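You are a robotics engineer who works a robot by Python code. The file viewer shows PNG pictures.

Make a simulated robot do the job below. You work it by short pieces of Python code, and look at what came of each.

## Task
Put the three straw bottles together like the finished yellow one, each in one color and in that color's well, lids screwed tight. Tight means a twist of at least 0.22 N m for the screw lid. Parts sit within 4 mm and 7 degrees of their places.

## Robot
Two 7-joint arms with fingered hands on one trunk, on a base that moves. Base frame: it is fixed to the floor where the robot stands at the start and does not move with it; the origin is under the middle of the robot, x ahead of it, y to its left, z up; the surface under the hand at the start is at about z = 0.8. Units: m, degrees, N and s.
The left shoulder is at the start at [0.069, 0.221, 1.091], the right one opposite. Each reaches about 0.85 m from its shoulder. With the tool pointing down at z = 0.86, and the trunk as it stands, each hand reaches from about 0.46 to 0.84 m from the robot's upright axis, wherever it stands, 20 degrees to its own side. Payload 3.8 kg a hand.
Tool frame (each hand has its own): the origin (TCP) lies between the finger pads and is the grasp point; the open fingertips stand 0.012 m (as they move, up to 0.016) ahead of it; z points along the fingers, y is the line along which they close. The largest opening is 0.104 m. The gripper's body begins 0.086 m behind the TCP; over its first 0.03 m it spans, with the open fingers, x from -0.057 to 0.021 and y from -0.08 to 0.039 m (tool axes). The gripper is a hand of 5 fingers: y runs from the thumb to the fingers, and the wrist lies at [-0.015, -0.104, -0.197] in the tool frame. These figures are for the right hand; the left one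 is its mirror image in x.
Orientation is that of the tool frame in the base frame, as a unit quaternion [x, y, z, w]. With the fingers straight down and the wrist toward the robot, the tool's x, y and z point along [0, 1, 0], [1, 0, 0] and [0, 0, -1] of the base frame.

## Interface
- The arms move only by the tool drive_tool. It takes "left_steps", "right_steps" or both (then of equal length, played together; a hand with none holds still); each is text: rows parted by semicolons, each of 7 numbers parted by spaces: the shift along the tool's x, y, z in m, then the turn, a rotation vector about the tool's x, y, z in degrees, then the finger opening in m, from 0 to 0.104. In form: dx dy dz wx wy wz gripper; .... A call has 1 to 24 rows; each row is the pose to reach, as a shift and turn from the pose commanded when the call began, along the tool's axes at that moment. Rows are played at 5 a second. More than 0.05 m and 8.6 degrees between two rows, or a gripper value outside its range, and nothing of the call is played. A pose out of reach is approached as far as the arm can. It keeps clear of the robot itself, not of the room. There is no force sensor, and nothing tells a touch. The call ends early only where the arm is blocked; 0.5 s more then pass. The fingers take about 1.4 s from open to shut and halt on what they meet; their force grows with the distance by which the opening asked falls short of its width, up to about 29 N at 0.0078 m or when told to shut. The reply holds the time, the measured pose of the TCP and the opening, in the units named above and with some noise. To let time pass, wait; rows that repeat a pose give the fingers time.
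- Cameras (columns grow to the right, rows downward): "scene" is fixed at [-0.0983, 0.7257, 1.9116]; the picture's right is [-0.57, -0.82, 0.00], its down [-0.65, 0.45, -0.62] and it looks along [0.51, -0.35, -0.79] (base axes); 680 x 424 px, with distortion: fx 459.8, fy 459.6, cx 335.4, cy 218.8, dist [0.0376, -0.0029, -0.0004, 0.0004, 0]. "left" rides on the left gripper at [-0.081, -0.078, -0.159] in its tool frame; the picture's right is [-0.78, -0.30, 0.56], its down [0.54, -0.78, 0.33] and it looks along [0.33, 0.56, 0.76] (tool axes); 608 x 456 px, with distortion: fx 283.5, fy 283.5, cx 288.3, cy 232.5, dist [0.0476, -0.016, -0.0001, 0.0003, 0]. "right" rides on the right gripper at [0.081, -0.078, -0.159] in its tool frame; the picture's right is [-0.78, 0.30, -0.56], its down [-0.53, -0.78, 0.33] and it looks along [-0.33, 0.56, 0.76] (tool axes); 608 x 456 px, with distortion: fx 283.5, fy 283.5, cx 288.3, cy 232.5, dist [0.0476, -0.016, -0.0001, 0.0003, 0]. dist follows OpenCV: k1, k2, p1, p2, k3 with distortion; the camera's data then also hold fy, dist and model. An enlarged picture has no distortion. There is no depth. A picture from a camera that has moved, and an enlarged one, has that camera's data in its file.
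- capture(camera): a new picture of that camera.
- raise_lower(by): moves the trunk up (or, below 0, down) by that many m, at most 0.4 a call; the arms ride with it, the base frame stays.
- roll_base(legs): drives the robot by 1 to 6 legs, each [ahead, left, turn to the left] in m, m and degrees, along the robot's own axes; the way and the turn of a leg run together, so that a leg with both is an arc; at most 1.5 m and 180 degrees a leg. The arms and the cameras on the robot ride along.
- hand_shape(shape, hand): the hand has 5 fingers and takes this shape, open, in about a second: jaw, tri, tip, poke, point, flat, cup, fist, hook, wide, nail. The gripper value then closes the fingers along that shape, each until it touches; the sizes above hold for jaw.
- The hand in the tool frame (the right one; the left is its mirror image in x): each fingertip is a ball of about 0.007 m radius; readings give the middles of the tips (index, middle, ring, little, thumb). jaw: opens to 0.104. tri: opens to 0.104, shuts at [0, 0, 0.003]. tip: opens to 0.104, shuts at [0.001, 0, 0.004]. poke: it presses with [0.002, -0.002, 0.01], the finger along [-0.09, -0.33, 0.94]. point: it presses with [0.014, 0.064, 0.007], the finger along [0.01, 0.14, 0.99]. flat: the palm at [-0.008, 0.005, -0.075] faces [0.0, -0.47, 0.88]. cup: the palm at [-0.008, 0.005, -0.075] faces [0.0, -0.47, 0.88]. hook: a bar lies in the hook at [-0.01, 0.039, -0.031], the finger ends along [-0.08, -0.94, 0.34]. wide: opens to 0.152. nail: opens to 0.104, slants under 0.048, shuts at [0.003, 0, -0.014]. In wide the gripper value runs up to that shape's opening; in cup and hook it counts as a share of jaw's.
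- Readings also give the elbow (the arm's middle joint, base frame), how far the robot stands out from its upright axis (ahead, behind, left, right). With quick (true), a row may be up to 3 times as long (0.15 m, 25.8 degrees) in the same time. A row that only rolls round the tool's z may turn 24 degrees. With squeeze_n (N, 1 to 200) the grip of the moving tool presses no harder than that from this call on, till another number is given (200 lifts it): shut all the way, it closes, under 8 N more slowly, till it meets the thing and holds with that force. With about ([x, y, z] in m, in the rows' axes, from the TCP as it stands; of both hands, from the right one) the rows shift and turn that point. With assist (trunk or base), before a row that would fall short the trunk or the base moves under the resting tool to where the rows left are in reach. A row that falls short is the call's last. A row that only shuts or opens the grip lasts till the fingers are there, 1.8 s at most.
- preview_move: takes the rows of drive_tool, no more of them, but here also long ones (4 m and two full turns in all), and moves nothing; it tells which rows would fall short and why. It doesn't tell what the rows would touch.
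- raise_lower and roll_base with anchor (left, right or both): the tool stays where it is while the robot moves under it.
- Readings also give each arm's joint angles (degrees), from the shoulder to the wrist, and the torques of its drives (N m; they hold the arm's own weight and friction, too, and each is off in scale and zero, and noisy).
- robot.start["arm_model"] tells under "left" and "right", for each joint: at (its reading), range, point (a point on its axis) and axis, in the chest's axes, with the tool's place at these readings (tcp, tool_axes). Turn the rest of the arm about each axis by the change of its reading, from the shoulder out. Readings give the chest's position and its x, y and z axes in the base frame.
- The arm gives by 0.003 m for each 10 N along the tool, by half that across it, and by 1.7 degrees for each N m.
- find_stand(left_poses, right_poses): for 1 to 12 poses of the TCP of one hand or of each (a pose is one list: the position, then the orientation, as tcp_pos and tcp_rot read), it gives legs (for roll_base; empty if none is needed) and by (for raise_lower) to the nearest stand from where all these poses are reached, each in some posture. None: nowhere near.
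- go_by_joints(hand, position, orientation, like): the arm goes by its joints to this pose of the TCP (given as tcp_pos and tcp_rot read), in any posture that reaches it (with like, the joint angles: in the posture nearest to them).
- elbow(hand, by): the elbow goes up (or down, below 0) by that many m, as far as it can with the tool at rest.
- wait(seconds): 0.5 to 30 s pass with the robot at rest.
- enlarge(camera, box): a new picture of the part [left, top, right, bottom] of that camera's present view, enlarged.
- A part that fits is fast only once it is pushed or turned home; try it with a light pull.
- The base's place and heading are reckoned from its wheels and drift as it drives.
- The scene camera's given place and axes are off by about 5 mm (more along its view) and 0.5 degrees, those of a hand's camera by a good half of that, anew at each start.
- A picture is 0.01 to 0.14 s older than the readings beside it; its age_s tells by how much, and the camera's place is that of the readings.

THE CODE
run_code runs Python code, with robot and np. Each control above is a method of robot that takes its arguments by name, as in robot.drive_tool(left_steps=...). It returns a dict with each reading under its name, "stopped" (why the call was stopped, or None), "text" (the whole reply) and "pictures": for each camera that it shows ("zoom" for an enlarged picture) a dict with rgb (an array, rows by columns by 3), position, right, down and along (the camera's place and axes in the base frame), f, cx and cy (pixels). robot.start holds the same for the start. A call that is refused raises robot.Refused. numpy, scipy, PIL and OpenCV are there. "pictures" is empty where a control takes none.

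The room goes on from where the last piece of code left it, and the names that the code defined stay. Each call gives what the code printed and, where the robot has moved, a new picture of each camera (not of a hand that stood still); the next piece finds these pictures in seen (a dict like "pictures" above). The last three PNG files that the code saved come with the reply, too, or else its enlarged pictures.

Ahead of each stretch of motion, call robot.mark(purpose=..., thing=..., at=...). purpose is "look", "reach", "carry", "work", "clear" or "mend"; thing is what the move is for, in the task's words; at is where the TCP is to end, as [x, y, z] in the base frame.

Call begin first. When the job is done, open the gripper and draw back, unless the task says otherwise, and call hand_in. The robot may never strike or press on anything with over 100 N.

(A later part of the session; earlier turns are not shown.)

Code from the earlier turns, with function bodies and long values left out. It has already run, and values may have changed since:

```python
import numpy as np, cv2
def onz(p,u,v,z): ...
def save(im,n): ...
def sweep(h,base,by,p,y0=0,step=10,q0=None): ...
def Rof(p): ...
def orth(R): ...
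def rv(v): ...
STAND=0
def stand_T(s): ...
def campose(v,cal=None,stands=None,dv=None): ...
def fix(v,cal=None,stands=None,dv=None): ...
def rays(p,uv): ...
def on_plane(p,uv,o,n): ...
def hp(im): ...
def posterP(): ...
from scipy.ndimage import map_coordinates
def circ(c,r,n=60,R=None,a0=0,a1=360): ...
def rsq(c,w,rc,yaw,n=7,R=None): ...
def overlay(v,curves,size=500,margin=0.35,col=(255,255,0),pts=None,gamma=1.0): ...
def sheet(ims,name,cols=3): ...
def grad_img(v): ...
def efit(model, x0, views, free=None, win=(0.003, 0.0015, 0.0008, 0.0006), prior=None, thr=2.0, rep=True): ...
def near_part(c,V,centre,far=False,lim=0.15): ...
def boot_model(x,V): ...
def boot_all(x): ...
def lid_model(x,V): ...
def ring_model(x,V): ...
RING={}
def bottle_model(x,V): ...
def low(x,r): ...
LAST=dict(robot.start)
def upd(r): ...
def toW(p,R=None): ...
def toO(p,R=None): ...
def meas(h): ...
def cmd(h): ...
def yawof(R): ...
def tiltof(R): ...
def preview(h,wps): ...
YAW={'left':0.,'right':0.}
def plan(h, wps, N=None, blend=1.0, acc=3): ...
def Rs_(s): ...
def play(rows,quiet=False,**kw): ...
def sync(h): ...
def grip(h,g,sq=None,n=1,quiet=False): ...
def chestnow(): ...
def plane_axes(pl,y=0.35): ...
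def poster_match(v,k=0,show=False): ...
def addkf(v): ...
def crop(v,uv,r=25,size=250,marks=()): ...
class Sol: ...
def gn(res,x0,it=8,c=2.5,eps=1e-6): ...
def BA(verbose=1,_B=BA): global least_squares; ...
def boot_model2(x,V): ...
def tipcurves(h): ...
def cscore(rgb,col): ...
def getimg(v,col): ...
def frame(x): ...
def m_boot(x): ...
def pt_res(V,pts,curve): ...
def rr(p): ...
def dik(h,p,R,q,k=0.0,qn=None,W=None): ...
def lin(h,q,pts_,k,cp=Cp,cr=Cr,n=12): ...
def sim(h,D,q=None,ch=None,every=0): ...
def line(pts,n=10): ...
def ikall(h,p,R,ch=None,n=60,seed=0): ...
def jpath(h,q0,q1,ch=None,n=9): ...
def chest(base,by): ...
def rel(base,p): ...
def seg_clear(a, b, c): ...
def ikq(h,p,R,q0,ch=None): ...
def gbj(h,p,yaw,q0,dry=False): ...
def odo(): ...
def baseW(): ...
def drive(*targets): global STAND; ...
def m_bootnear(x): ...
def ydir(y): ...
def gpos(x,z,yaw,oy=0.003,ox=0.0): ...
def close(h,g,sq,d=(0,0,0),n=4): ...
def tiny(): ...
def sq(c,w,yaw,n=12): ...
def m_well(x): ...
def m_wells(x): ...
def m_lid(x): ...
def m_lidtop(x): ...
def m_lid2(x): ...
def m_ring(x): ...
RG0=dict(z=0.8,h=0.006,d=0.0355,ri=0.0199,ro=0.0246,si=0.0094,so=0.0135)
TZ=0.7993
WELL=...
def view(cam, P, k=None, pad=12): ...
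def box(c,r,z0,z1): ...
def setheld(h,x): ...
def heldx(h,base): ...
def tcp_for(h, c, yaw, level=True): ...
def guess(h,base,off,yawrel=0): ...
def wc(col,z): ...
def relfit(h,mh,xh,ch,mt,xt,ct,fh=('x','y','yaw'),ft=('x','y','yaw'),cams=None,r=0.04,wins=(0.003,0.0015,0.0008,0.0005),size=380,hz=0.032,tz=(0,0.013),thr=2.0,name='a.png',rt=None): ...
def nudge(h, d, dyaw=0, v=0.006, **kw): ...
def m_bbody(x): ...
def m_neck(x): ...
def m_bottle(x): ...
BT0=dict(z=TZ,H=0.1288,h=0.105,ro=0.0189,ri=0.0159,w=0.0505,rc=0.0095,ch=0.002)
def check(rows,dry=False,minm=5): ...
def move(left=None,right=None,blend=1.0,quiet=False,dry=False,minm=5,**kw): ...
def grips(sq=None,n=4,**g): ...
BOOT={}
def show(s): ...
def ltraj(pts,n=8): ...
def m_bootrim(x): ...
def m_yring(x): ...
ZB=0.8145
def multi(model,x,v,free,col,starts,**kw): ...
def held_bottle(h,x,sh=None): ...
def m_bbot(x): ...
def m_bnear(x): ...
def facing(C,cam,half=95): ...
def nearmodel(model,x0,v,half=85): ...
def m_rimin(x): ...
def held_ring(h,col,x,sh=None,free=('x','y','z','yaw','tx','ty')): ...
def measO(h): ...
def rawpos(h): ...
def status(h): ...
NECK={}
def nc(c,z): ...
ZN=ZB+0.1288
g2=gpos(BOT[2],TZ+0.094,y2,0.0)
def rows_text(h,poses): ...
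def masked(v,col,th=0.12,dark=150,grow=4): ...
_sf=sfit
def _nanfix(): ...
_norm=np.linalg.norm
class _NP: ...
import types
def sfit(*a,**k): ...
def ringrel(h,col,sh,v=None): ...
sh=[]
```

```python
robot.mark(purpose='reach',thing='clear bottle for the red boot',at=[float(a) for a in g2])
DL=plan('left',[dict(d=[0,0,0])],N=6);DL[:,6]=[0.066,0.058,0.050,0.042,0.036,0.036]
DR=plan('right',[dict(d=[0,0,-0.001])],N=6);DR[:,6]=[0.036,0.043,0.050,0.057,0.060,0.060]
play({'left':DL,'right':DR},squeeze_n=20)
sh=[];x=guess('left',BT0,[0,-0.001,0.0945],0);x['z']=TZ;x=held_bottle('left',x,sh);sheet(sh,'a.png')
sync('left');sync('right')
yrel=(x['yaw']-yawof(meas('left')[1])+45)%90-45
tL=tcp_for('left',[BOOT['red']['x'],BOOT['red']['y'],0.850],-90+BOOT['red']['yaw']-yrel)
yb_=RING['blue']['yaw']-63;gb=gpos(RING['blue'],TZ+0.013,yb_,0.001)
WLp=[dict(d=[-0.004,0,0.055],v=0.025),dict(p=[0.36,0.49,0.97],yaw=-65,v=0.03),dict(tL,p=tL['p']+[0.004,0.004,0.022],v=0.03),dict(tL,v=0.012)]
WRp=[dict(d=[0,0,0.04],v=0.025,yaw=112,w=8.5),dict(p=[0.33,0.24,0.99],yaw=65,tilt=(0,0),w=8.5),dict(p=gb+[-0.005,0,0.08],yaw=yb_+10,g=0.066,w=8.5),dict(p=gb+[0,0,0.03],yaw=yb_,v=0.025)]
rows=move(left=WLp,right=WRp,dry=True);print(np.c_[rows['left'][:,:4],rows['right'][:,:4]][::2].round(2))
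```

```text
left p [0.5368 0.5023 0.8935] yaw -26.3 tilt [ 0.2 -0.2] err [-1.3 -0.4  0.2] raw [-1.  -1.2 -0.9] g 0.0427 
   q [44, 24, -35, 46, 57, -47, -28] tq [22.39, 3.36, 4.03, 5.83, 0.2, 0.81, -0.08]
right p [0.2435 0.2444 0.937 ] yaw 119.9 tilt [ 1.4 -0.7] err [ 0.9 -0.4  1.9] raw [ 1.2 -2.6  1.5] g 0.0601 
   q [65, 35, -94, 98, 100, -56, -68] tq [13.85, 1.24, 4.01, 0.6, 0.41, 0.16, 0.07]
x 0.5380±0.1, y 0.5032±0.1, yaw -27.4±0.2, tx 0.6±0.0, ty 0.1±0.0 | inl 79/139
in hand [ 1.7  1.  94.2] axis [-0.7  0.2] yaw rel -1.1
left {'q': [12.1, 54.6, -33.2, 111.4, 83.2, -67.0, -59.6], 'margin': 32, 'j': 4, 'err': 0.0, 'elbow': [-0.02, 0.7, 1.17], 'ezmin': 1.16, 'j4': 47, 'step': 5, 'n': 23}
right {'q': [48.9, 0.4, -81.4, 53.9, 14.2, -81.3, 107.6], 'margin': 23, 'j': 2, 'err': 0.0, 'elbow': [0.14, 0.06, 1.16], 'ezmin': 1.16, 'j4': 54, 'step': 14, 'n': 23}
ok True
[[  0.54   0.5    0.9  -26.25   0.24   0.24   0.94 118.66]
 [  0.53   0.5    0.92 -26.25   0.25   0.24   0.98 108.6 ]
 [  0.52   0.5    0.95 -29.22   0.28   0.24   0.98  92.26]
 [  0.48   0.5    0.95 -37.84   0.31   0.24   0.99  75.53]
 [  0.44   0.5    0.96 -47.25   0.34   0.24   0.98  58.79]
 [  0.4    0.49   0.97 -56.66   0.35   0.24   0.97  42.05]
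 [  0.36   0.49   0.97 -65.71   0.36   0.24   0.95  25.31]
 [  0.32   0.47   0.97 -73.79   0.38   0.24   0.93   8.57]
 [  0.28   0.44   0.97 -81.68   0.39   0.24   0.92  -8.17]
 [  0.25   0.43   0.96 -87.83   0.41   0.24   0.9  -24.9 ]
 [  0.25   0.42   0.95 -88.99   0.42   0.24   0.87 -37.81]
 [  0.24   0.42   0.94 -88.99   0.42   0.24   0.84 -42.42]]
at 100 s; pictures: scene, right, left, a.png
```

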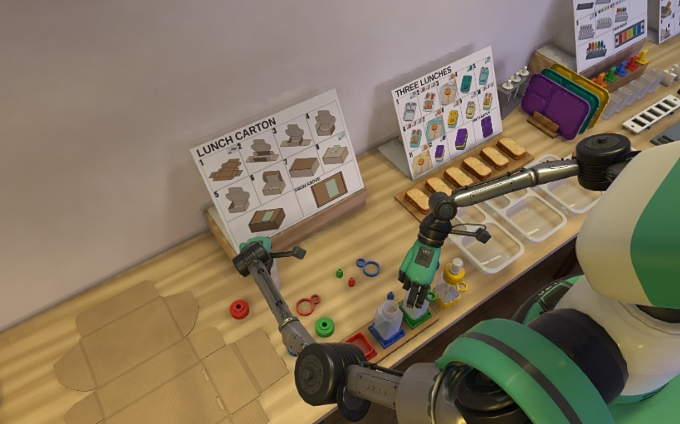

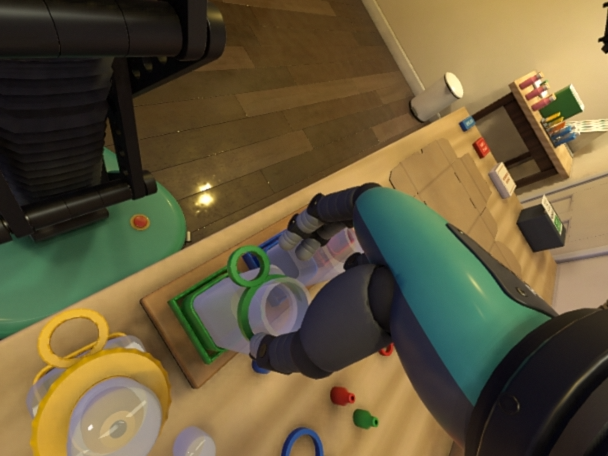

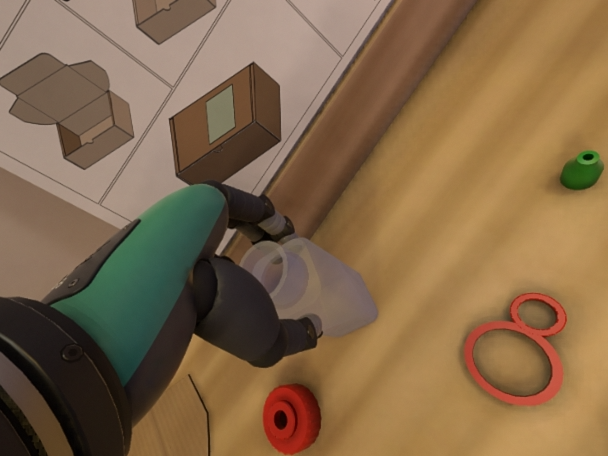

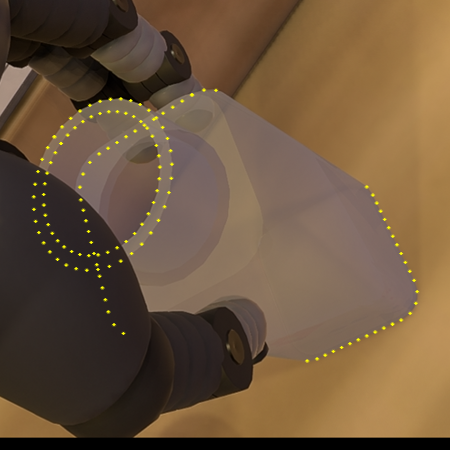

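```python
v=view('right',box([0.245,0.243],0.05,0.81,0.95));save(v,'a.png');sh=[]
vs=view('scene',box([0.245,0.243],0.05,0.81,0.95));save(vs,'b.png')
x0=dict(RG0,x=0.249,y=0.237,z=0.92,yaw=178,tx=3,ty=2);xg=sfit(m_ring,x0,[v],['x','y','z','yaw','tx','ty'],'green',(0.005,0.003,0.0015,0.0007))
```

```text
x 0.2528±0.1, y 0.2335±0.2, z 0.9244±0.3, yaw 180.0±0.2, tx 11.3±0.4, ty 4.3±0.5 | inl 62/132
at 100 s; pictures: a.png, b.png
```

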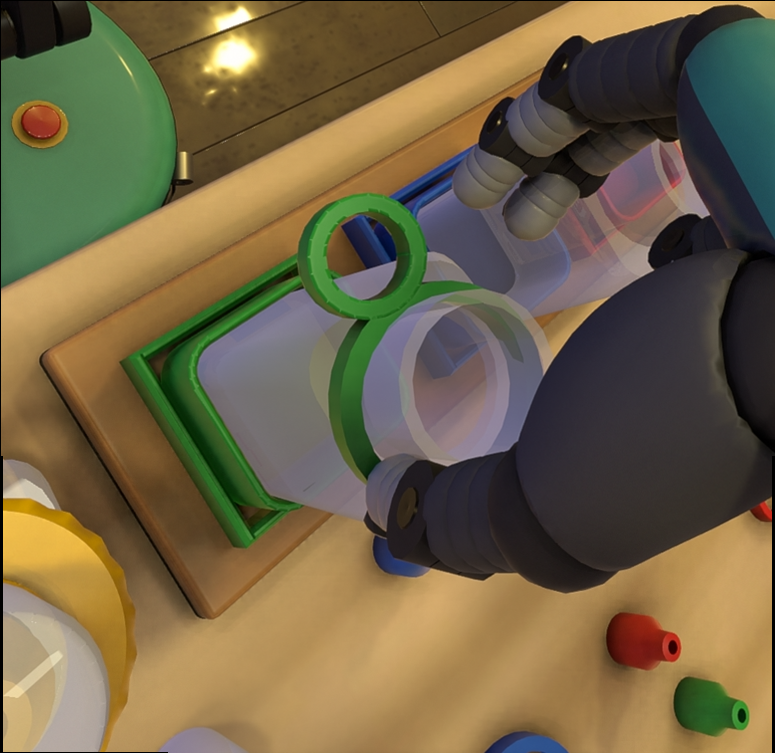

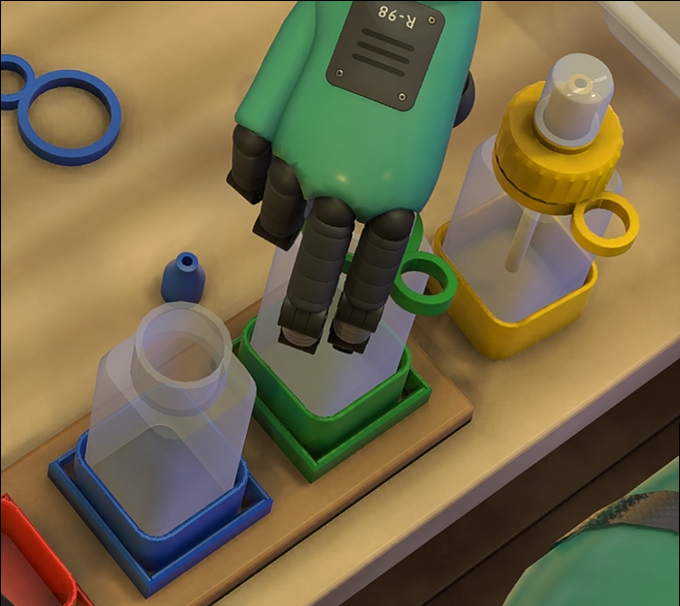

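```python
robot.mark(purpose='clear',thing='green ring',at=[0.244,0.244,0.975])
move(right=[dict(d=[-0.001,0.002,0.007],g=0.055,v=0.0015),dict(d=[0,0,0.012],v=0.008)])
v=view('right',box([0.245,0.243],0.05,0.81,0.95));save(v,'a.png')
xg=sfit(m_ring,dict(RG0,x=0.246,y=0.243,z=0.919,yaw=179,tx=0,ty=0),[v],['x','y','z','yaw','tx','ty'],'green',(0.004,0.003,0.0015,0.0007))
```

```text
right p [0.2426 0.245  0.9529] yaw 120.0 tilt [ 1.2 -0.7] err [ 0.1 -1.4 -3.1] raw [-0.4 -2.5 -3.5] g 0.0537 
   q [67, 36, -94, 100, 101, -57, -67] tq [15.46, 0.57, 5.48, 1.0, 0.7, 0.09, 0.12]
x 0.2449±0.0, y 0.2409±0.1, z 0.9200±0.2, yaw 180.4±0.2, tx 0.5±0.3, ty -0.7±0.3 | inl 85/132
at 102 s; pictures: scene, right, a.png
```

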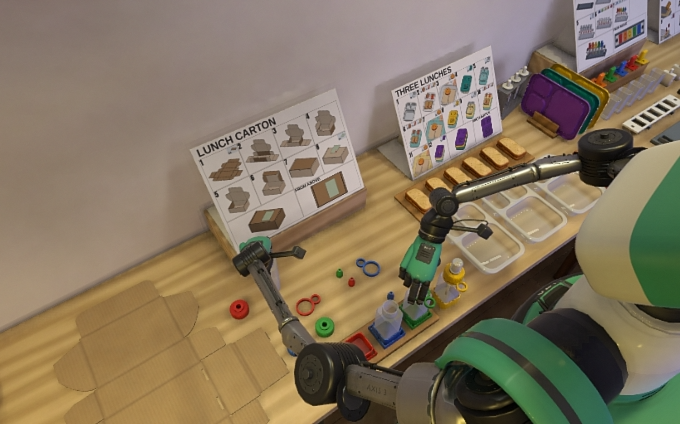

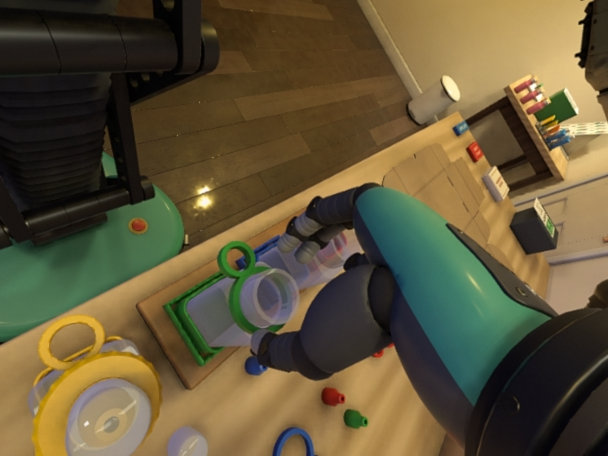

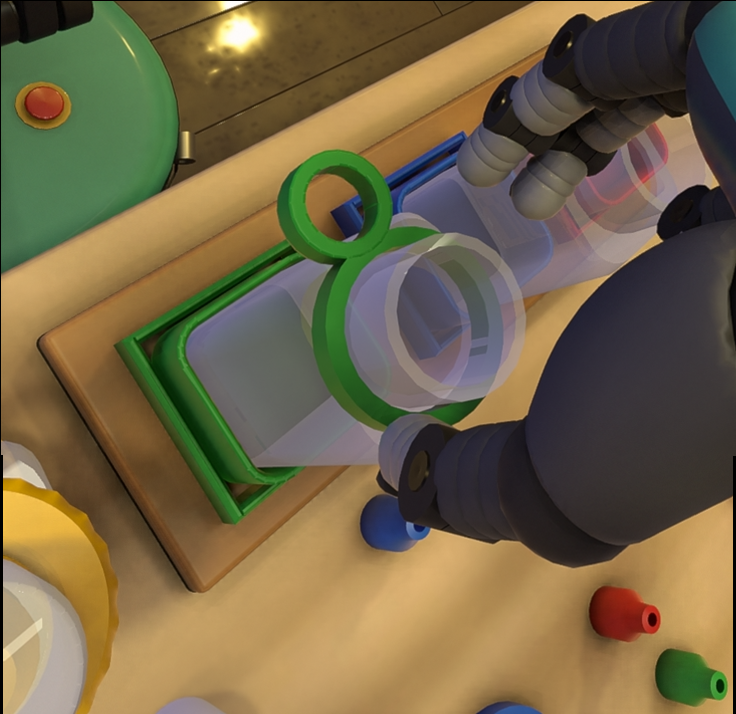

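```python
sync('right');sync('left')
WRp[0]=dict(d=[0,0,0.025],v=0.025,yaw=112,w=8.5)
robot.mark(purpose='carry',thing='clear bottle for the red boot',at=[float(a) for a in tL['p']])
move(left=WLp,right=WRp)
def bottle_rel(h,col):
    xh=heldx(h,BT0);sh=[];out=[]
    for cam in(h,'scene'):
        v=view(cam,box([xh['x'],xh['y']],0.035,0.81,0.87))
        a=sfit(nearmodel(m_bbot,xh,v),xh,[v],['x','y','yaw'],'white',(0.004,0.002,0.0007),thr=0.7,show=sh,size=380,margin=0.5)
        b=multi(m_boot,BOOT[col],v,['x','y','yaw'],col,[dict(x=i,y=j) for i in(-0.0012,0,0.0012) for j in(-0.0012,0,0.0012)],win=(0.001,0.0005))
        b=sfit(m_boot,b,[v],['x','y','yaw'],col,(0.0005,),show=sh,size=380);print(cam,'shift',round((b['x']-a['x'])*1e3,2),round((b['y']-a['y'])*1e3,2),'z',round(xh['z'],4))
    sheet(sh,'a.png',4)
bottle_rel('left','red')
sh=[];v=view('right',box([0.42,0.243],0.055,0.8,0.81));xr=sfit(m_ring,RING['blue'],[v],['x','y','yaw'],'blue',show=sh,size=350);sfit(m_ring,xr,[v],['x','y','z','yaw'],'blue')
```

```text
left p [0.2449 0.42   0.9422] yaw -89.0 tilt [-0.1 -0.3] err [ 0.1 -0.8 -2.1] raw [ 1.  -0.2 -2.2] g 0.0419 
   q [12, 55, -34, 112, 83, -66, -60] tq [10.98, 6.39, 5.42, 4.77, 0.43, 0.4, -0.08]
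right p [0.4184 0.2424 0.8406] yaw -42.3 tilt [ 0.1 -0.3] err [-1.4  0.2 -1.7] raw [-1.2 -0.3 -1.1] g 0.0665 
   q [48, 0, -81, 54, 14, -81, 107] tq [17.37, -2.81, 2.99, 3.06, -0.56, -0.19, 0.15]
x 0.2458±0.1, y 0.4187±0.0, yaw -89.4±0.2 | inl 27/27
x 0.2440±0.1, y 0.4174±0.1, yaw 0.0±0.3 | inl 20/57
left shift -1.81 -1.27 z 0.8479
x 0.2459±0.1, y 0.4172±0.2, yaw -89.5±0.4 | inl 17/26
x 0.2455±0.1, y 0.4195±0.1, yaw -0.0±0.3 | inl 24/57
scene shift -0.38 2.35 z 0.8479
x 0.4190±0.0, y 0.2456±0.0, yaw 20.7±0.1 | inl 116/132
x 0.4190±0.0, y 0.2453±0.1, z 0.7987±0.1, yaw 20.7±0.1 | inl 126/132
at 107 s; pictures: scene, right, left, a.png
```

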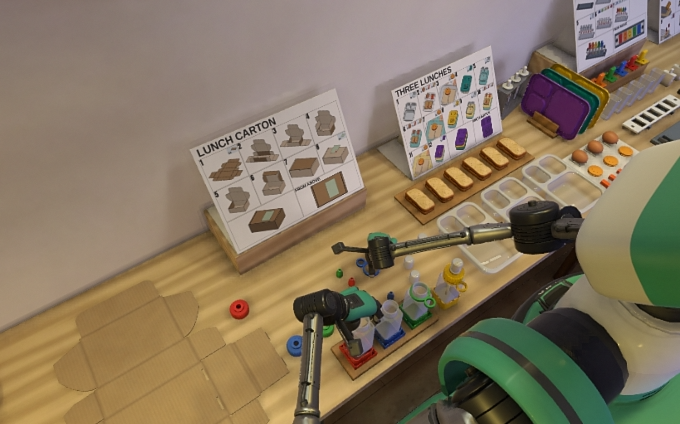

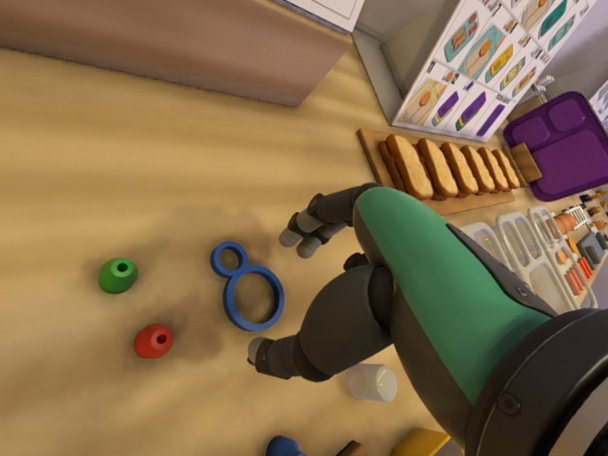

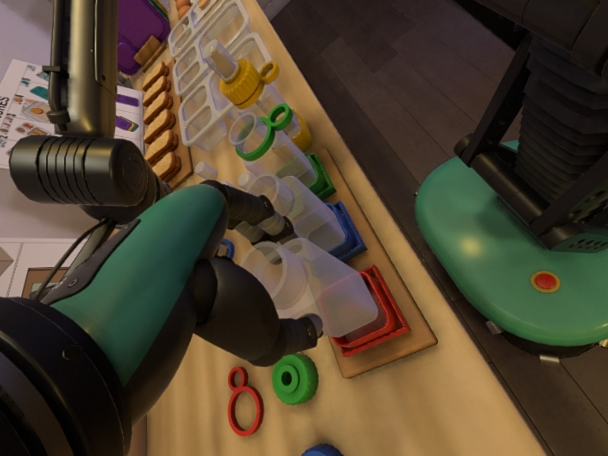

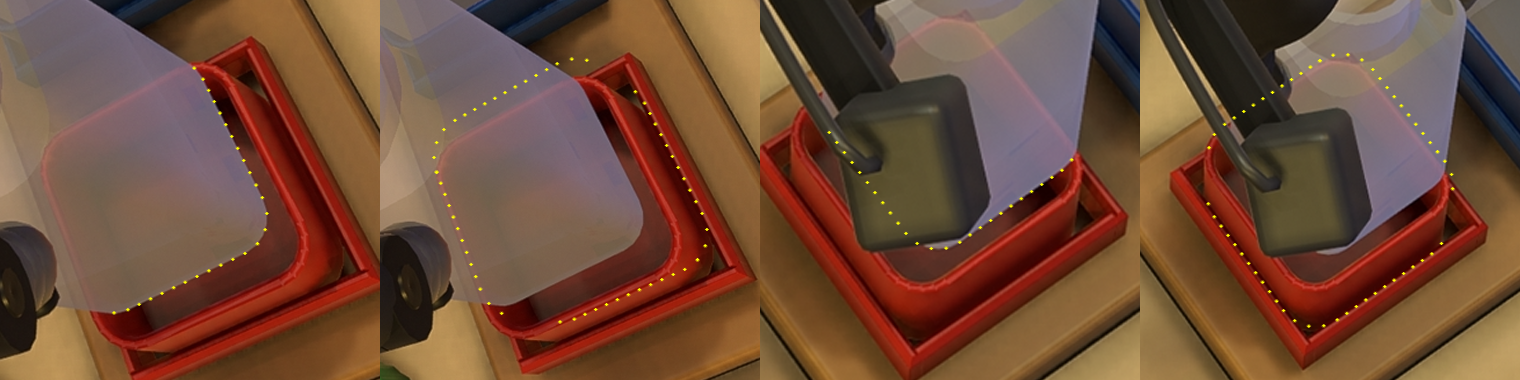

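```python
def m_rim(x):
    c,R=frame(x);return [([rsq(c+R@[0,0,x['h']-0.0005],x['w'],x['rc'],x['yaw'],R=R)],0),([rsq(c+R@[0,0,x['h']-0.0007],x['w']-0.0052,x['rc']-0.0026,x['yaw'],R=R)],0)]
sh=[]
for cam in('left','scene'):
    v=view(cam,box([0.245,0.42],0.04,0.81,0.87))
    w=sfit(lambda x:m_well(x)[:1],WELL['red'],[v],['x','y','yaw'],'red',(0.002,0.001,0.0005),show=sh,size=380)
    b=sfit(m_rim,dict(BOOT['red'],x=w['x']+0.0007,y=w['y']-0.0005),[v],['x','y','yaw'],None,(0.001,0.0006,0.0004),thr=0.7,show=sh,size=380)
sheet(sh,'a.png',4)
```

```text
x 0.2441±0.1, y 0.4203±0.1, yaw -0.1±0.1 | inl 26/49
x 0.2453±0.0, y 0.4204±0.0, yaw -0.2±0.2 | inl 51/114
x 0.2441±0.1, y 0.4205±0.1, yaw -0.0±0.2 | inl 30/49
x 0.2453±0.0, y 0.4201±0.1, yaw -0.0±0.2 | inl 56/114
at 107 s; pictures: a.png
```

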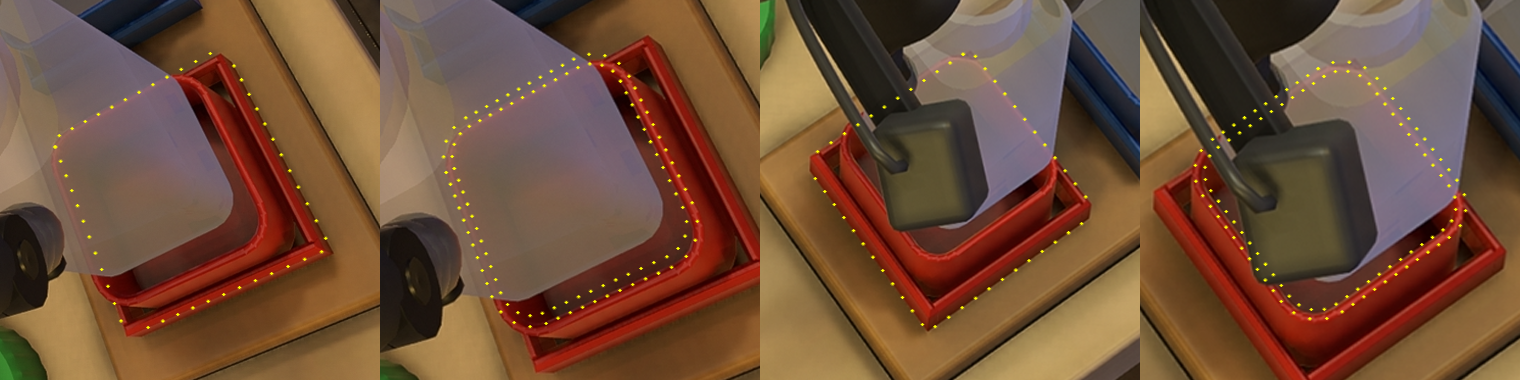

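```python
sync('right');gb=gpos(xr,0.7987+0.0128,yb_,0.001,-0.001)
robot.mark(purpose='carry',thing='clear bottle for the red boot',at=[0.244,0.4225,0.908])
move(left=[dict(d=[-0.0011,0.0026,-0.001],yaw=YAW['left']-0.5,v=0.003),dict(d=[0,0,-0.026],v=0.008),dict(d=[0,0,-0.0105],v=0.004)],
     right=[dict(p=gb+[0,0,0.014],yaw=yb_,tilt=(0,0),v=0.008),dict(p=gb,v=0.004)])
sh=[];xh=heldx('left',BT0);v=view('left',box([xh['x'],xh['y']],0.035,0.81,0.96))
xs=sfit(m_neck,dict(xh,z=ZB,tx=0,ty=0),[v],['x','y','z'],None,(0.003,0.0015,0.0008),thr=0.5,show=sh,size=400,margin=2)
v=view('right',box([0.42,0.243],0.055,0.8,0.81));xr=sfit(m_ring,xr,[v],['x','y','z','yaw'],'blue',show=sh,size=400,margin=0.8);setheld('right',xr);sheet(sh,'a.png')
```

```text
left p [0.2433 0.4225 0.9088] yaw -89.4 tilt [-0.2 -0.2] err [-0.4 -0.9  2. ] raw [0.9 0.4 0.7] g 0.0422 
   q [11, 52, -35, 107, 82, -64, -64] tq [7.6, 7.14, 3.28, 2.41, -0.38, 0.21, -0.26]
right p [0.4181 0.2444 0.8132] yaw -42.2 tilt [0.1 0.3] err [-0.9  0.2  1.7] raw [-0.5  0.9  2.6] g 0.0665 
   q [49, -3, -85, 46, 16, -75, 110] tq [16.37, -3.74, 2.14, 1.52, -0.65, -0.35, 0.15]
x 0.2439±0.1, y 0.4213±0.2, z 0.8158±0.2 | inl 61/82
x 0.4187±0.0, y 0.2448±0.1, z 0.7989±0.1, yaw 20.6±0.1 | inl 126/132
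in hand [ 0.6  0.1 14.4] axis [ 0.3 -0.1] yaw rel 62.9
at 109 s; pictures: scene, right, left, a.png
```

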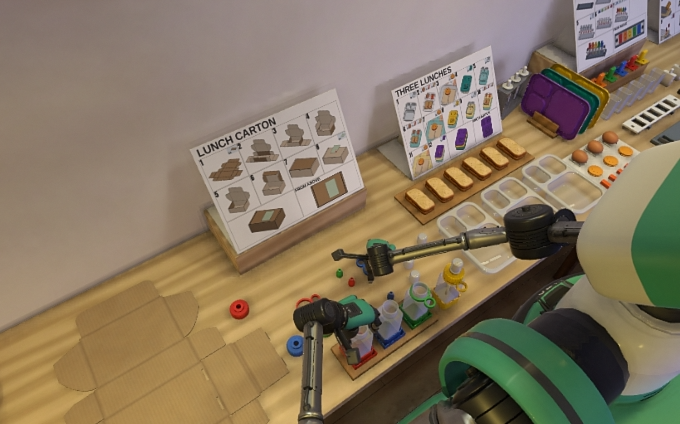

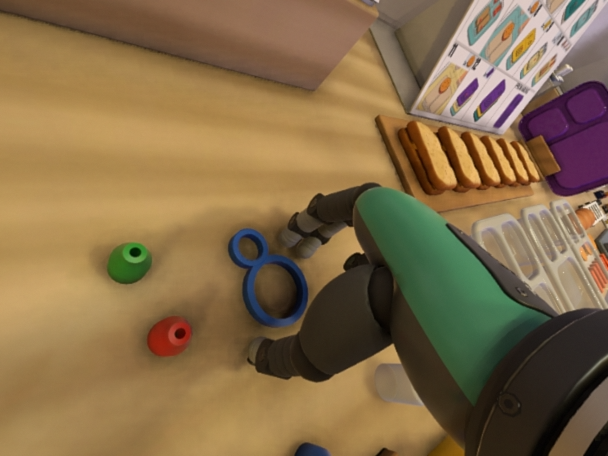

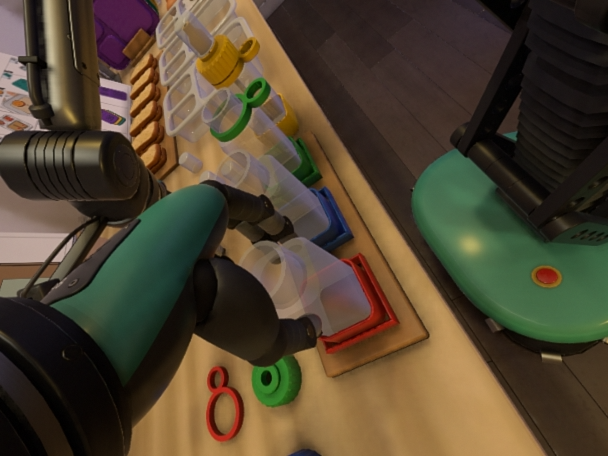

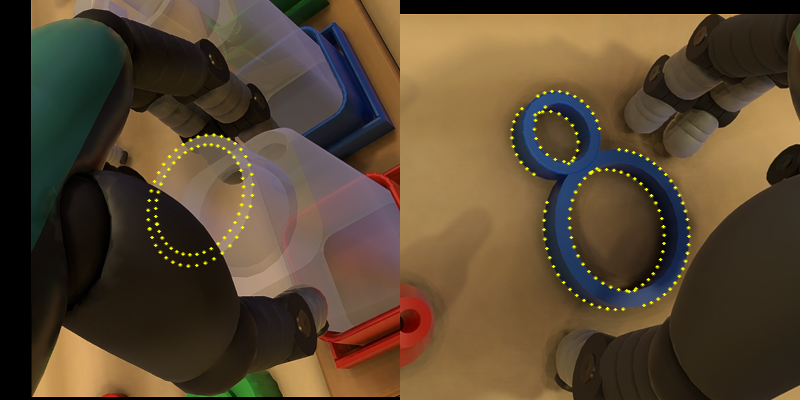

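```python
robot.mark(purpose='reach',thing='blue ring',at=[float(a) for a in gb])
DL=plan('left',[dict(d=[0,0,0.003])],N=6);DL[:,6]=[0.043,0.050,0.057,0.062,0.062,0.062]
DR=plan('right',[dict(d=[0,0,-0.0012],v=0.0006)],N=6);DR[:,6]=[0.064,0.058,0.050,0.042,0.036,0.036]
play({'left':DL,'right':DR},squeeze_n=8);print(LAST['right_fingertips'])
sh=[];xr=held_ring('right','blue',xr,sh);sheet(sh,'a.png')
sync('left')
yr_=RING['red']['yaw']+80;gr=gpos(RING['red'],TZ+0.013,yr_,0.0)
yp=yawof(meas('right')[1])+180-xr['yaw'];tR=tcp_for('right',nc('blue',ZN+0.006),yp)
WLp=[dict(d=[0,0,0.06],v=0.03),dict(p=[0.33,0.46,0.985],yaw=-60,tilt=(0,0)),dict(p=gr+[-0.005,0,0.08],yaw=yr_-5,g=0.066),dict(p=gr+[0,0,0.03],yaw=yr_,v=0.025)]
WRp=[dict(d=[0,0,0.012],v=0.006),dict(p=[0.41,0.24,0.93],yaw=-15,w=8.5),dict(p=[0.36,0.26,0.99],yaw=30,w=8.5),dict(tR,p=tR['p']+[0.004,-0.004,0.02],yaw=tR['yaw']-14,w=8.5),dict(tR,v=0.011,w=8.5)]
rows=move(left=WLp,right=WRp,dry=True);print(np.c_[rows['left'][:,:4],rows['right'][:,:4]][::2].round(2))
```

```text
left p [0.2441 0.4243 0.9075] yaw -89.5 tilt [-0.2 -0.4] err [ 0.4  0.9 -2.2] raw [ 0.6  1.5 -2.9] g 0.0607 
   q [11, 53, -35, 107, 82, -64, -64] tq [11.12, 6.31, 5.49, 4.47, 0.4, 0.28, -0.05]
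right p [0.4203 0.2448 0.8131] yaw -42.2 tilt [0.2 0.3] err [1.2 0.6 2.8] raw [ 1.8 -0.   4.3] g 0.0406 
   q [49, -3, -85, 46, 16, -75, 110] tq [16.37, -3.66, 1.86, 1.88, -0.37, -0.22, 0.19]
[[0.0086, 0.0292, 0.0044], [-0.009, 0.027, 0.0037], [-0.0255, -0.0073, -0.063], [-0.036, -0.0081, -0.0692], [-0.0006, -0.0269, 0.0031]]
x 0.4201±0.0, y 0.2455±0.1, z 0.7986±0.2, yaw 20.2±0.1, tx 0.1±0.1, ty 0.0±0.2 | inl 108/132
in hand [ 0.3 -0.5 14.5] axis [ 0.3 -0.1] yaw rel 62.4
left {'q': [15.9, 28.0, -31.0, 83.2, 16.9, -49.6, 25.4], 'margin': 31, 'j': 4, 'err': 0.0, 'elbow': [0.02, 0.6, 1.1], 'ezmin': 1.1, 'j4': 83, 'step': 6, 'n': 24}
right {'q': [69.2, 21.2, -95.5, 90.4, 101.6, -54.3, -58.6], 'margin': 20, 'j': 2, 'err': 0.0, 'elbow': [0.19, -0.05, 1.24], 'ezmin': 1.16, 'j4': 45, 'step': 12, 'n': 24}
ok True
[[  0.24   0.42   0.91 -89.54   0.42   0.24   0.81 -42.42]
 [  0.24   0.42   0.94 -89.54   0.42   0.24   0.83 -40.69]
 [  0.26   0.43   0.97 -85.7    0.41   0.24   0.88 -27.01]
 [  0.28   0.44   0.98 -75.86   0.4    0.24   0.93 -10.65]
 [  0.31   0.45   0.98 -65.27   0.39   0.25   0.96   5.71]
 [  0.34   0.46   0.97 -54.67   0.37   0.26   0.98  22.08]
 [  0.36   0.46   0.96 -44.08   0.35   0.27   0.99  38.44]
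 [  0.38   0.46   0.94 -33.48   0.32   0.28   0.99  54.8 ]
 [  0.4    0.46   0.92 -22.89   0.3    0.3    0.99  71.16]
 [  0.41   0.46   0.9  -12.83   0.27   0.31   0.99  87.53]
 [  0.42   0.46   0.87  -6.9    0.25   0.33   0.98 103.59]
 [  0.42   0.46   0.85  -4.62   0.25   0.33   0.97 115.94]]
at 112 s; pictures: scene, right, left, a.png
```

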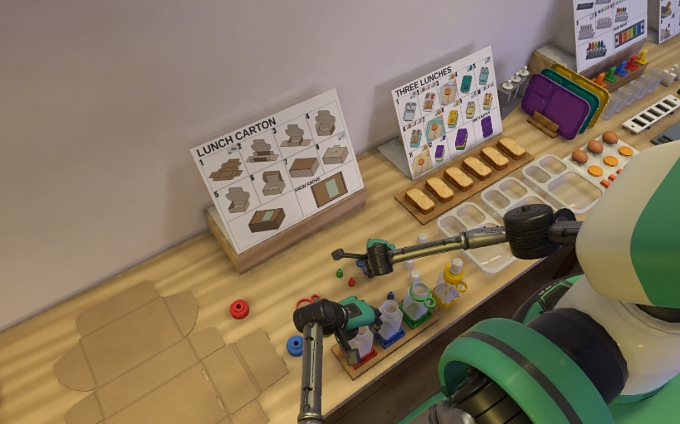

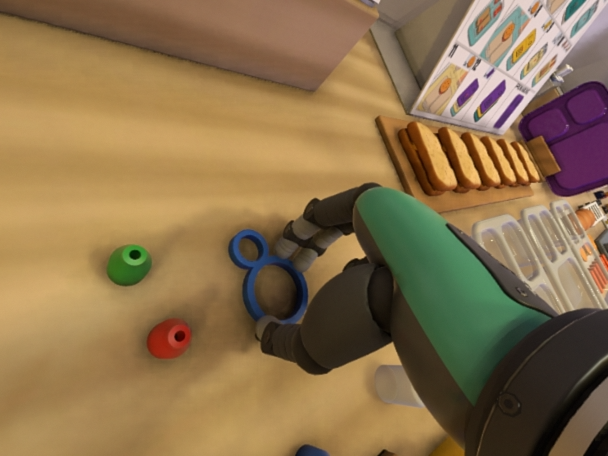

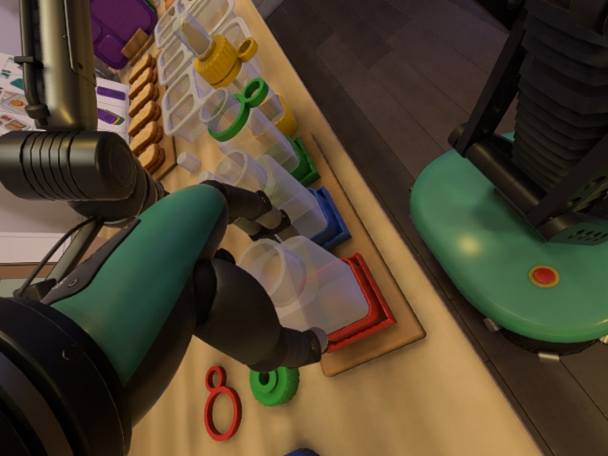

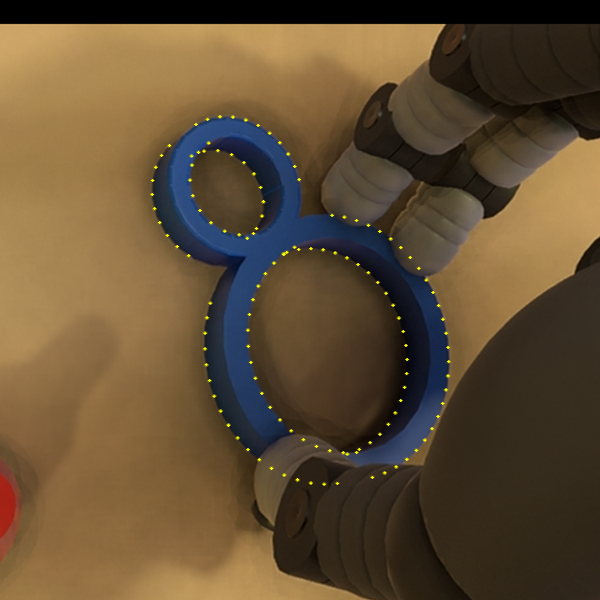

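```python
robot.mark(purpose='carry',thing='blue ring',at=[float(a) for a in tR['p']])
move(right=[dict(d=[0.001,0,0.012],v=0.005),dict(d=[-0.003,0,0.025],v=0.015)],left=[dict(d=[0,0,0.062],v=0.02)])
sh=[];xr=held_ring('right','blue',heldx('right',RG0),sh);print(LAST['right_fingertips'])
vl=view('left',box([0.245,0.376],0.07,0.92,0.945))
for c in('blue','red'):
    x0=dict(BT0,x=BOOT[c]['x'],y=BOOT[c]['y']+0.001,z=ZB,yaw=0)
    NECK[c]=sfit(m_neck,x0,[vl],['x','y'],None,(0.003,0.0015,0.0007),thr=0.5,show=sh,size=600,margin=0.8)
    sfit(m_neck,NECK[c],[vl],['x','y','z'],None,(0.0015,0.0007),thr=0.5)
sheet([cv2.resize(a,(400,400),interpolation=cv2.INTER_AREA) for a in sh],'a.png')
```

```text
left p [0.2462 0.4242 0.9697] yaw -89.4 tilt [-0.2 -0.4] err [ 2.1 -0.2  0.2] raw [ 1.5 -1.7 -0.1] g 0.0607 
   q [13, 57, -32, 114, 85, -69, -58] tq [11.8, 6.49, 6.09, 3.57, 0.37, 0.32, -0.1]
right p [0.4182 0.2448 0.8483] yaw -42.2 tilt [0.  0.4] err [1.1 0.6 1. ] raw [-0.2  1.2  2. ] g 0.0343 
   q [51, 2, -85, 57, 18, -82, 110] tq [17.28, -2.3, 2.9, 2.29, -0.56, -0.43, 0.15]
x 0.4150±0.0, y 0.2439±0.2, z 0.8283±0.2, yaw 20.6±0.3, tx -5.1±0.3, ty 3.5±0.4 | inl 53/132
in hand [-2.9 -1.7 20.1] axis [ 6.5 -0.9] yaw rel 62.8
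[[0.0093, 0.0261, 0.0038], [-0.0086, 0.0251, 0.0043], [-0.0251, -0.0075, -0.0591], [-0.0359, -0.0088, -0.0652], [-0.0003, -0.0236, 0.0028]]
x 0.2473±0.0, y 0.3326±0.0 | inl 53/82
x 0.2476±0.2, y 0.3318±0.3, z 0.8136±0.4 | inl 54/82
x 0.2451±0.0, y 0.4230±0.0 | inl 79/82
x 0.2449±0.1, y 0.4231±0.1, z 0.8149±0.2 | inl 79/82
at 114 s; pictures: scene, right, left, a.png
```

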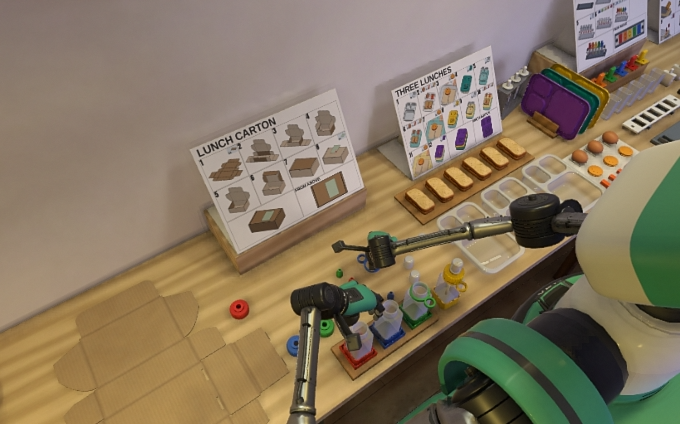

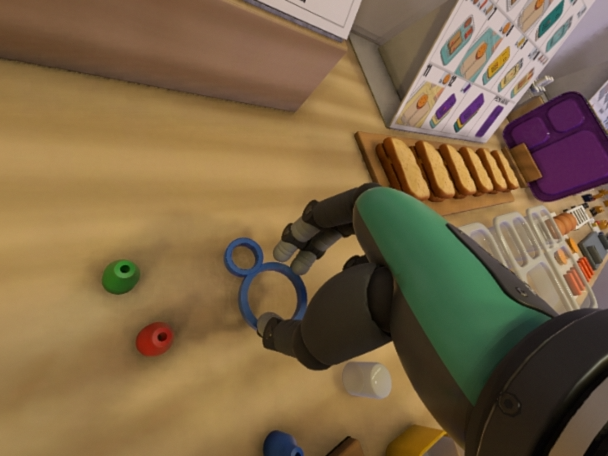

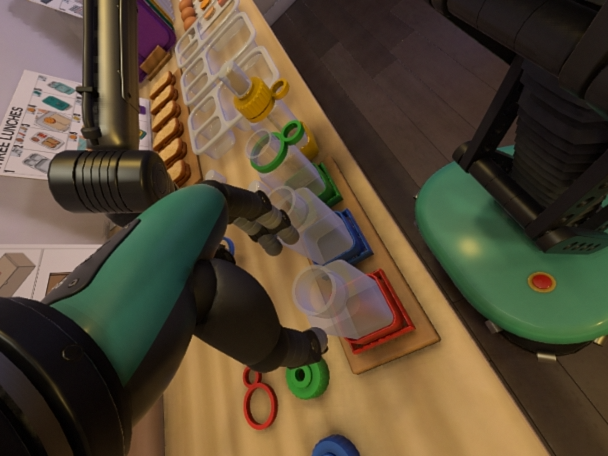

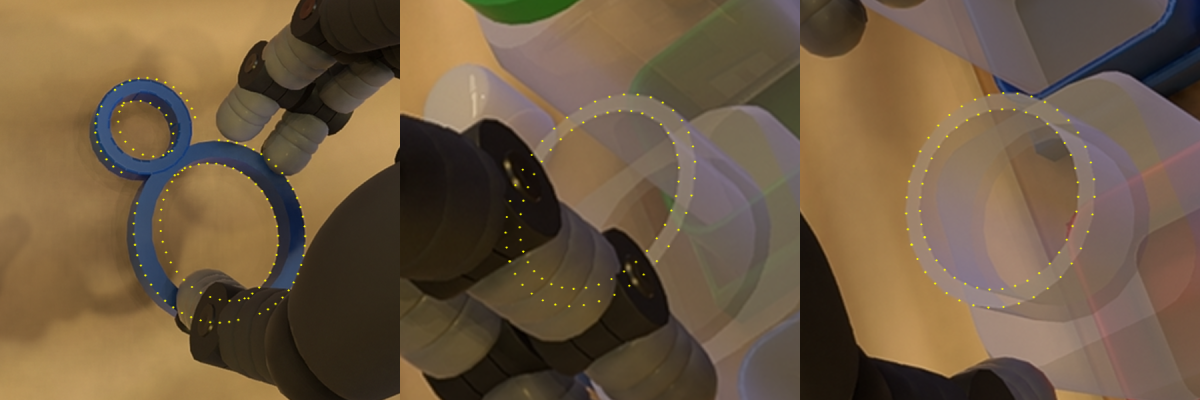

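```python
v=view('right',box([0.415,0.244],0.05,0.81,0.84),k=4);sh=[];fr=['x','y','z','yaw','tx','ty']
x1=multi(m_ring,xr,v,fr,'blue',[dict(tx=a,ty=b,z=c) for a in(-15,0,15) for b in(-15,0,15) for c in(0,0.004)],win=(0.004,0.002,0.001))
x1=sfit(m_ring,x1,[v],fr,'blue',(0.001,0.0005),show=sh,size=700,margin=0.7);setheld('right',x1)
C=np.vstack([np.vstack(it[0]) for it in m_ring(x1)]);print('lowest',C[C[:,2].argmin()],'highest',C[:,2].max())
vs=view('scene',box([0.415,0.244],0.06,0.8,0.86));sh.append(overlay(vs,[np.vstack(it[0]) for it in m_ring(x1)],700,0.7));sheet(sh,'a.png')
```

```text
x 0.4146±0.0, y 0.2462±0.1, z 0.8301±0.1, yaw 20.8±0.1, tx -10.7±0.2, ty 1.9±0.2 | inl 97/132
in hand [-1.5 -3.6 18.2] axis [ 9.5 -5.8] yaw rel 63.0
lowest [0.45   0.2713 0.8244] highest 0.8422993665491582
at 114 s; pictures: a.png
```

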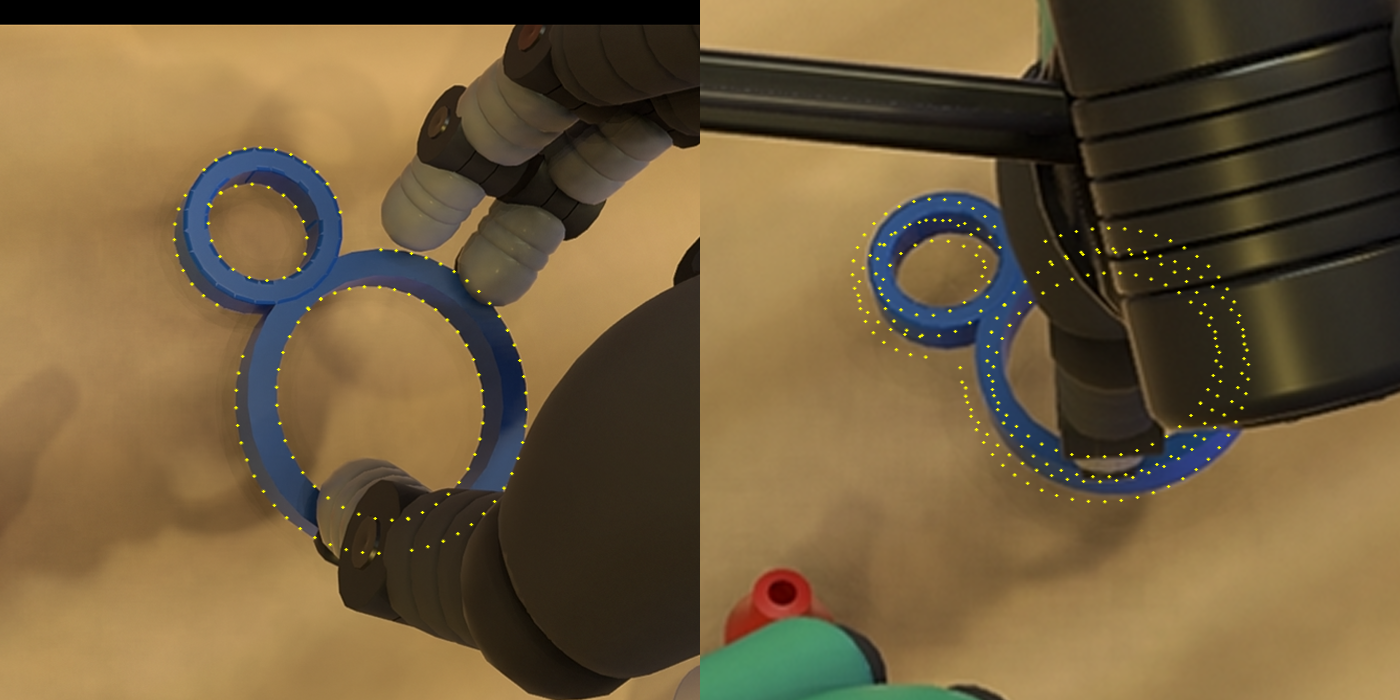

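```python
robot.mark(purpose='mend',thing='blue ring',at=[0.417,0.245,0.812])
sync('right')
move(right=[dict(d=[0.0,0.0,-0.024],v=0.012),dict(d=[0,0,-0.0055],v=0.004),dict(g=0.062)],blend=0.5)
sh=[];v=view('right',box([0.417,0.245],0.055,0.8,0.81));xr=sfit(m_ring,dict(RING['blue'],x=0.416,y=0.246),[v],['x','y','z','yaw'],'blue',show=sh,size=400,margin=0.8);setheld('right',xr);sheet(sh,'a.png')
```

```text
right p [0.4172 0.2433 0.8199] yaw -42.2 tilt [0.2 0.3] err [-1.  -1.5  1.1] raw [-0.5  1.1  1. ] g 0.0611 
   q [49, -2, -86, 49, 16, -77, 110] tq [17.22, -2.81, 2.06, 1.75, -0.6, -0.35, 0.16]
x 0.4201±0.2, y 0.2491±0.7, z 0.8015±1.0, yaw 15.4±1.2 | inl 5/132
in hand [ 6.1 -1.7 18.5] axis [ 0.3 -0.2] yaw rel 57.6
at 116 s; pictures: scene, right, a.png
```

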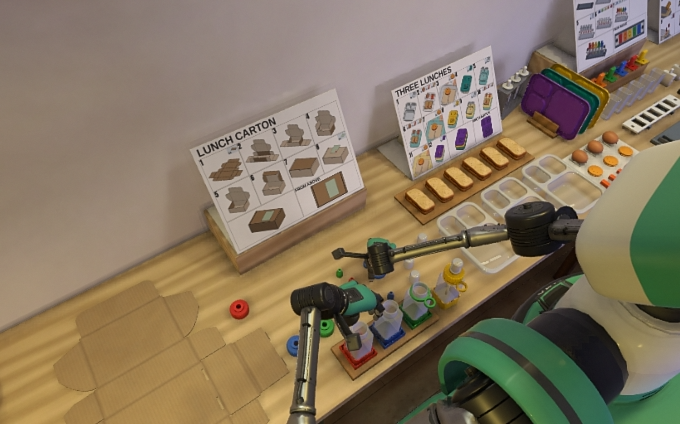

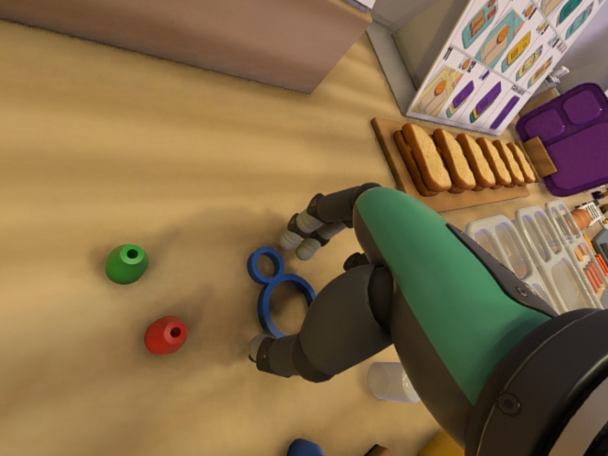

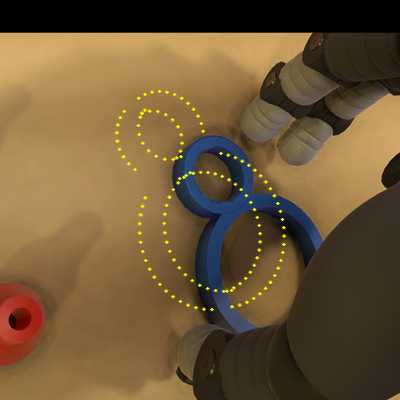

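```python
V=fix(dict(seen['right'],cam='right',stand=STAND));a=onz(V,289,303,0.8065);b=onz(V,266,263,0.8065);print(a,b)
v=view('right',box(a,0.055,0.8,0.81));sh=[]
xr=sfit(m_ring,dict(RING['blue'],x=a[0],y=a[1],yaw=np.degrees(np.arctan2(*(b-a)[1::-1]))),[v],['x','y','yaw'],'blue')
xr=sfit(m_ring,xr,[v],['x','y','z','yaw'],'blue',(0.001,0.0005),show=sh,size=400,margin=0.8);setheld('right',xr);sheet(sh,'a.png')
```

```text
[0.4064 0.235  0.8065] [0.4382 0.2438 0.8065]
x 0.4030±0.0, y 0.2335±0.0, yaw 15.0±0.1 | inl 88/132
x 0.4030±0.0, y 0.2334±0.1, z 0.7991±0.2, yaw 15.0±0.1 | inl 89/132
in hand [-17.   -3.8  20.7] axis [ 0.3 -0.2] yaw rel 57.2
at 116 s; pictures: a.png
```

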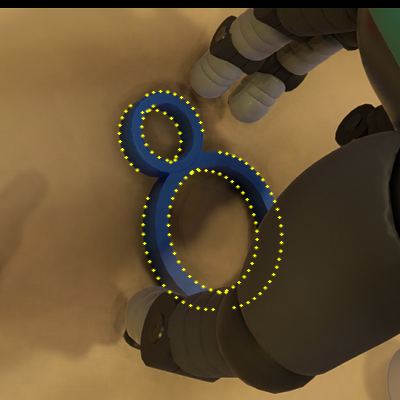

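```python
sync('right');yb_=xr['yaw']-63;gb=gpos(xr,0.7991+0.0095,yb_,0.0005,0.0)
move(right=[dict(d=[0,0,0.004],v=0.006),dict(p=gb+[0,0,0.014],yaw=yb_,tilt=(0,0),g=0.064,v=0.008),dict(p=gb,v=0.005)])
grips(5,right=0.036,n=5);print(LAST['right_fingertips'])
sh=[];xr=held_ring('right','blue',xr,sh);sheet(sh,'a.png')
```

```text
right p [0.4044 0.2355 0.8119] yaw -48.1 tilt [-0.3  0. ] err [1.1 2.5 3.3] raw [0.3 1.3 3.6] g 0.0634 
   q [48, -2, -85, 49, 16, -80, 115] tq [13.58, -2.5, 1.53, 1.53, -0.04, 0.03, 0.14]
right p [0.4029 0.2359 0.8125] yaw -47.8 tilt [-0.2  0.3] err [-0.4  2.9  3.9] raw [1.  2.5 2. ] g 0.042 
   q [48, -2, -85, 49, 16, -80, 115] tq [13.68, -1.29, 1.61, 0.51, -0.19, -0.29, 0.05]
[[0.0089, 0.0283, 0.0048], [-0.0087, 0.0278, 0.0041], [-0.0249, -0.0067, -0.0641], [-0.0366, -0.006, -0.0689], [-0.0002, -0.0298, 0.0032]]
x 0.4017±0.0, y 0.2362±0.1, z 0.7994±0.2, yaw 15.2±0.1, tx 0.1±0.1, ty -0.1±0.2 | inl 104/132
in hand [-0.8 -1.1 13.1] axis [0.2 0.2] yaw rel 63.0
at 120 s; pictures: scene, right, a.png
```

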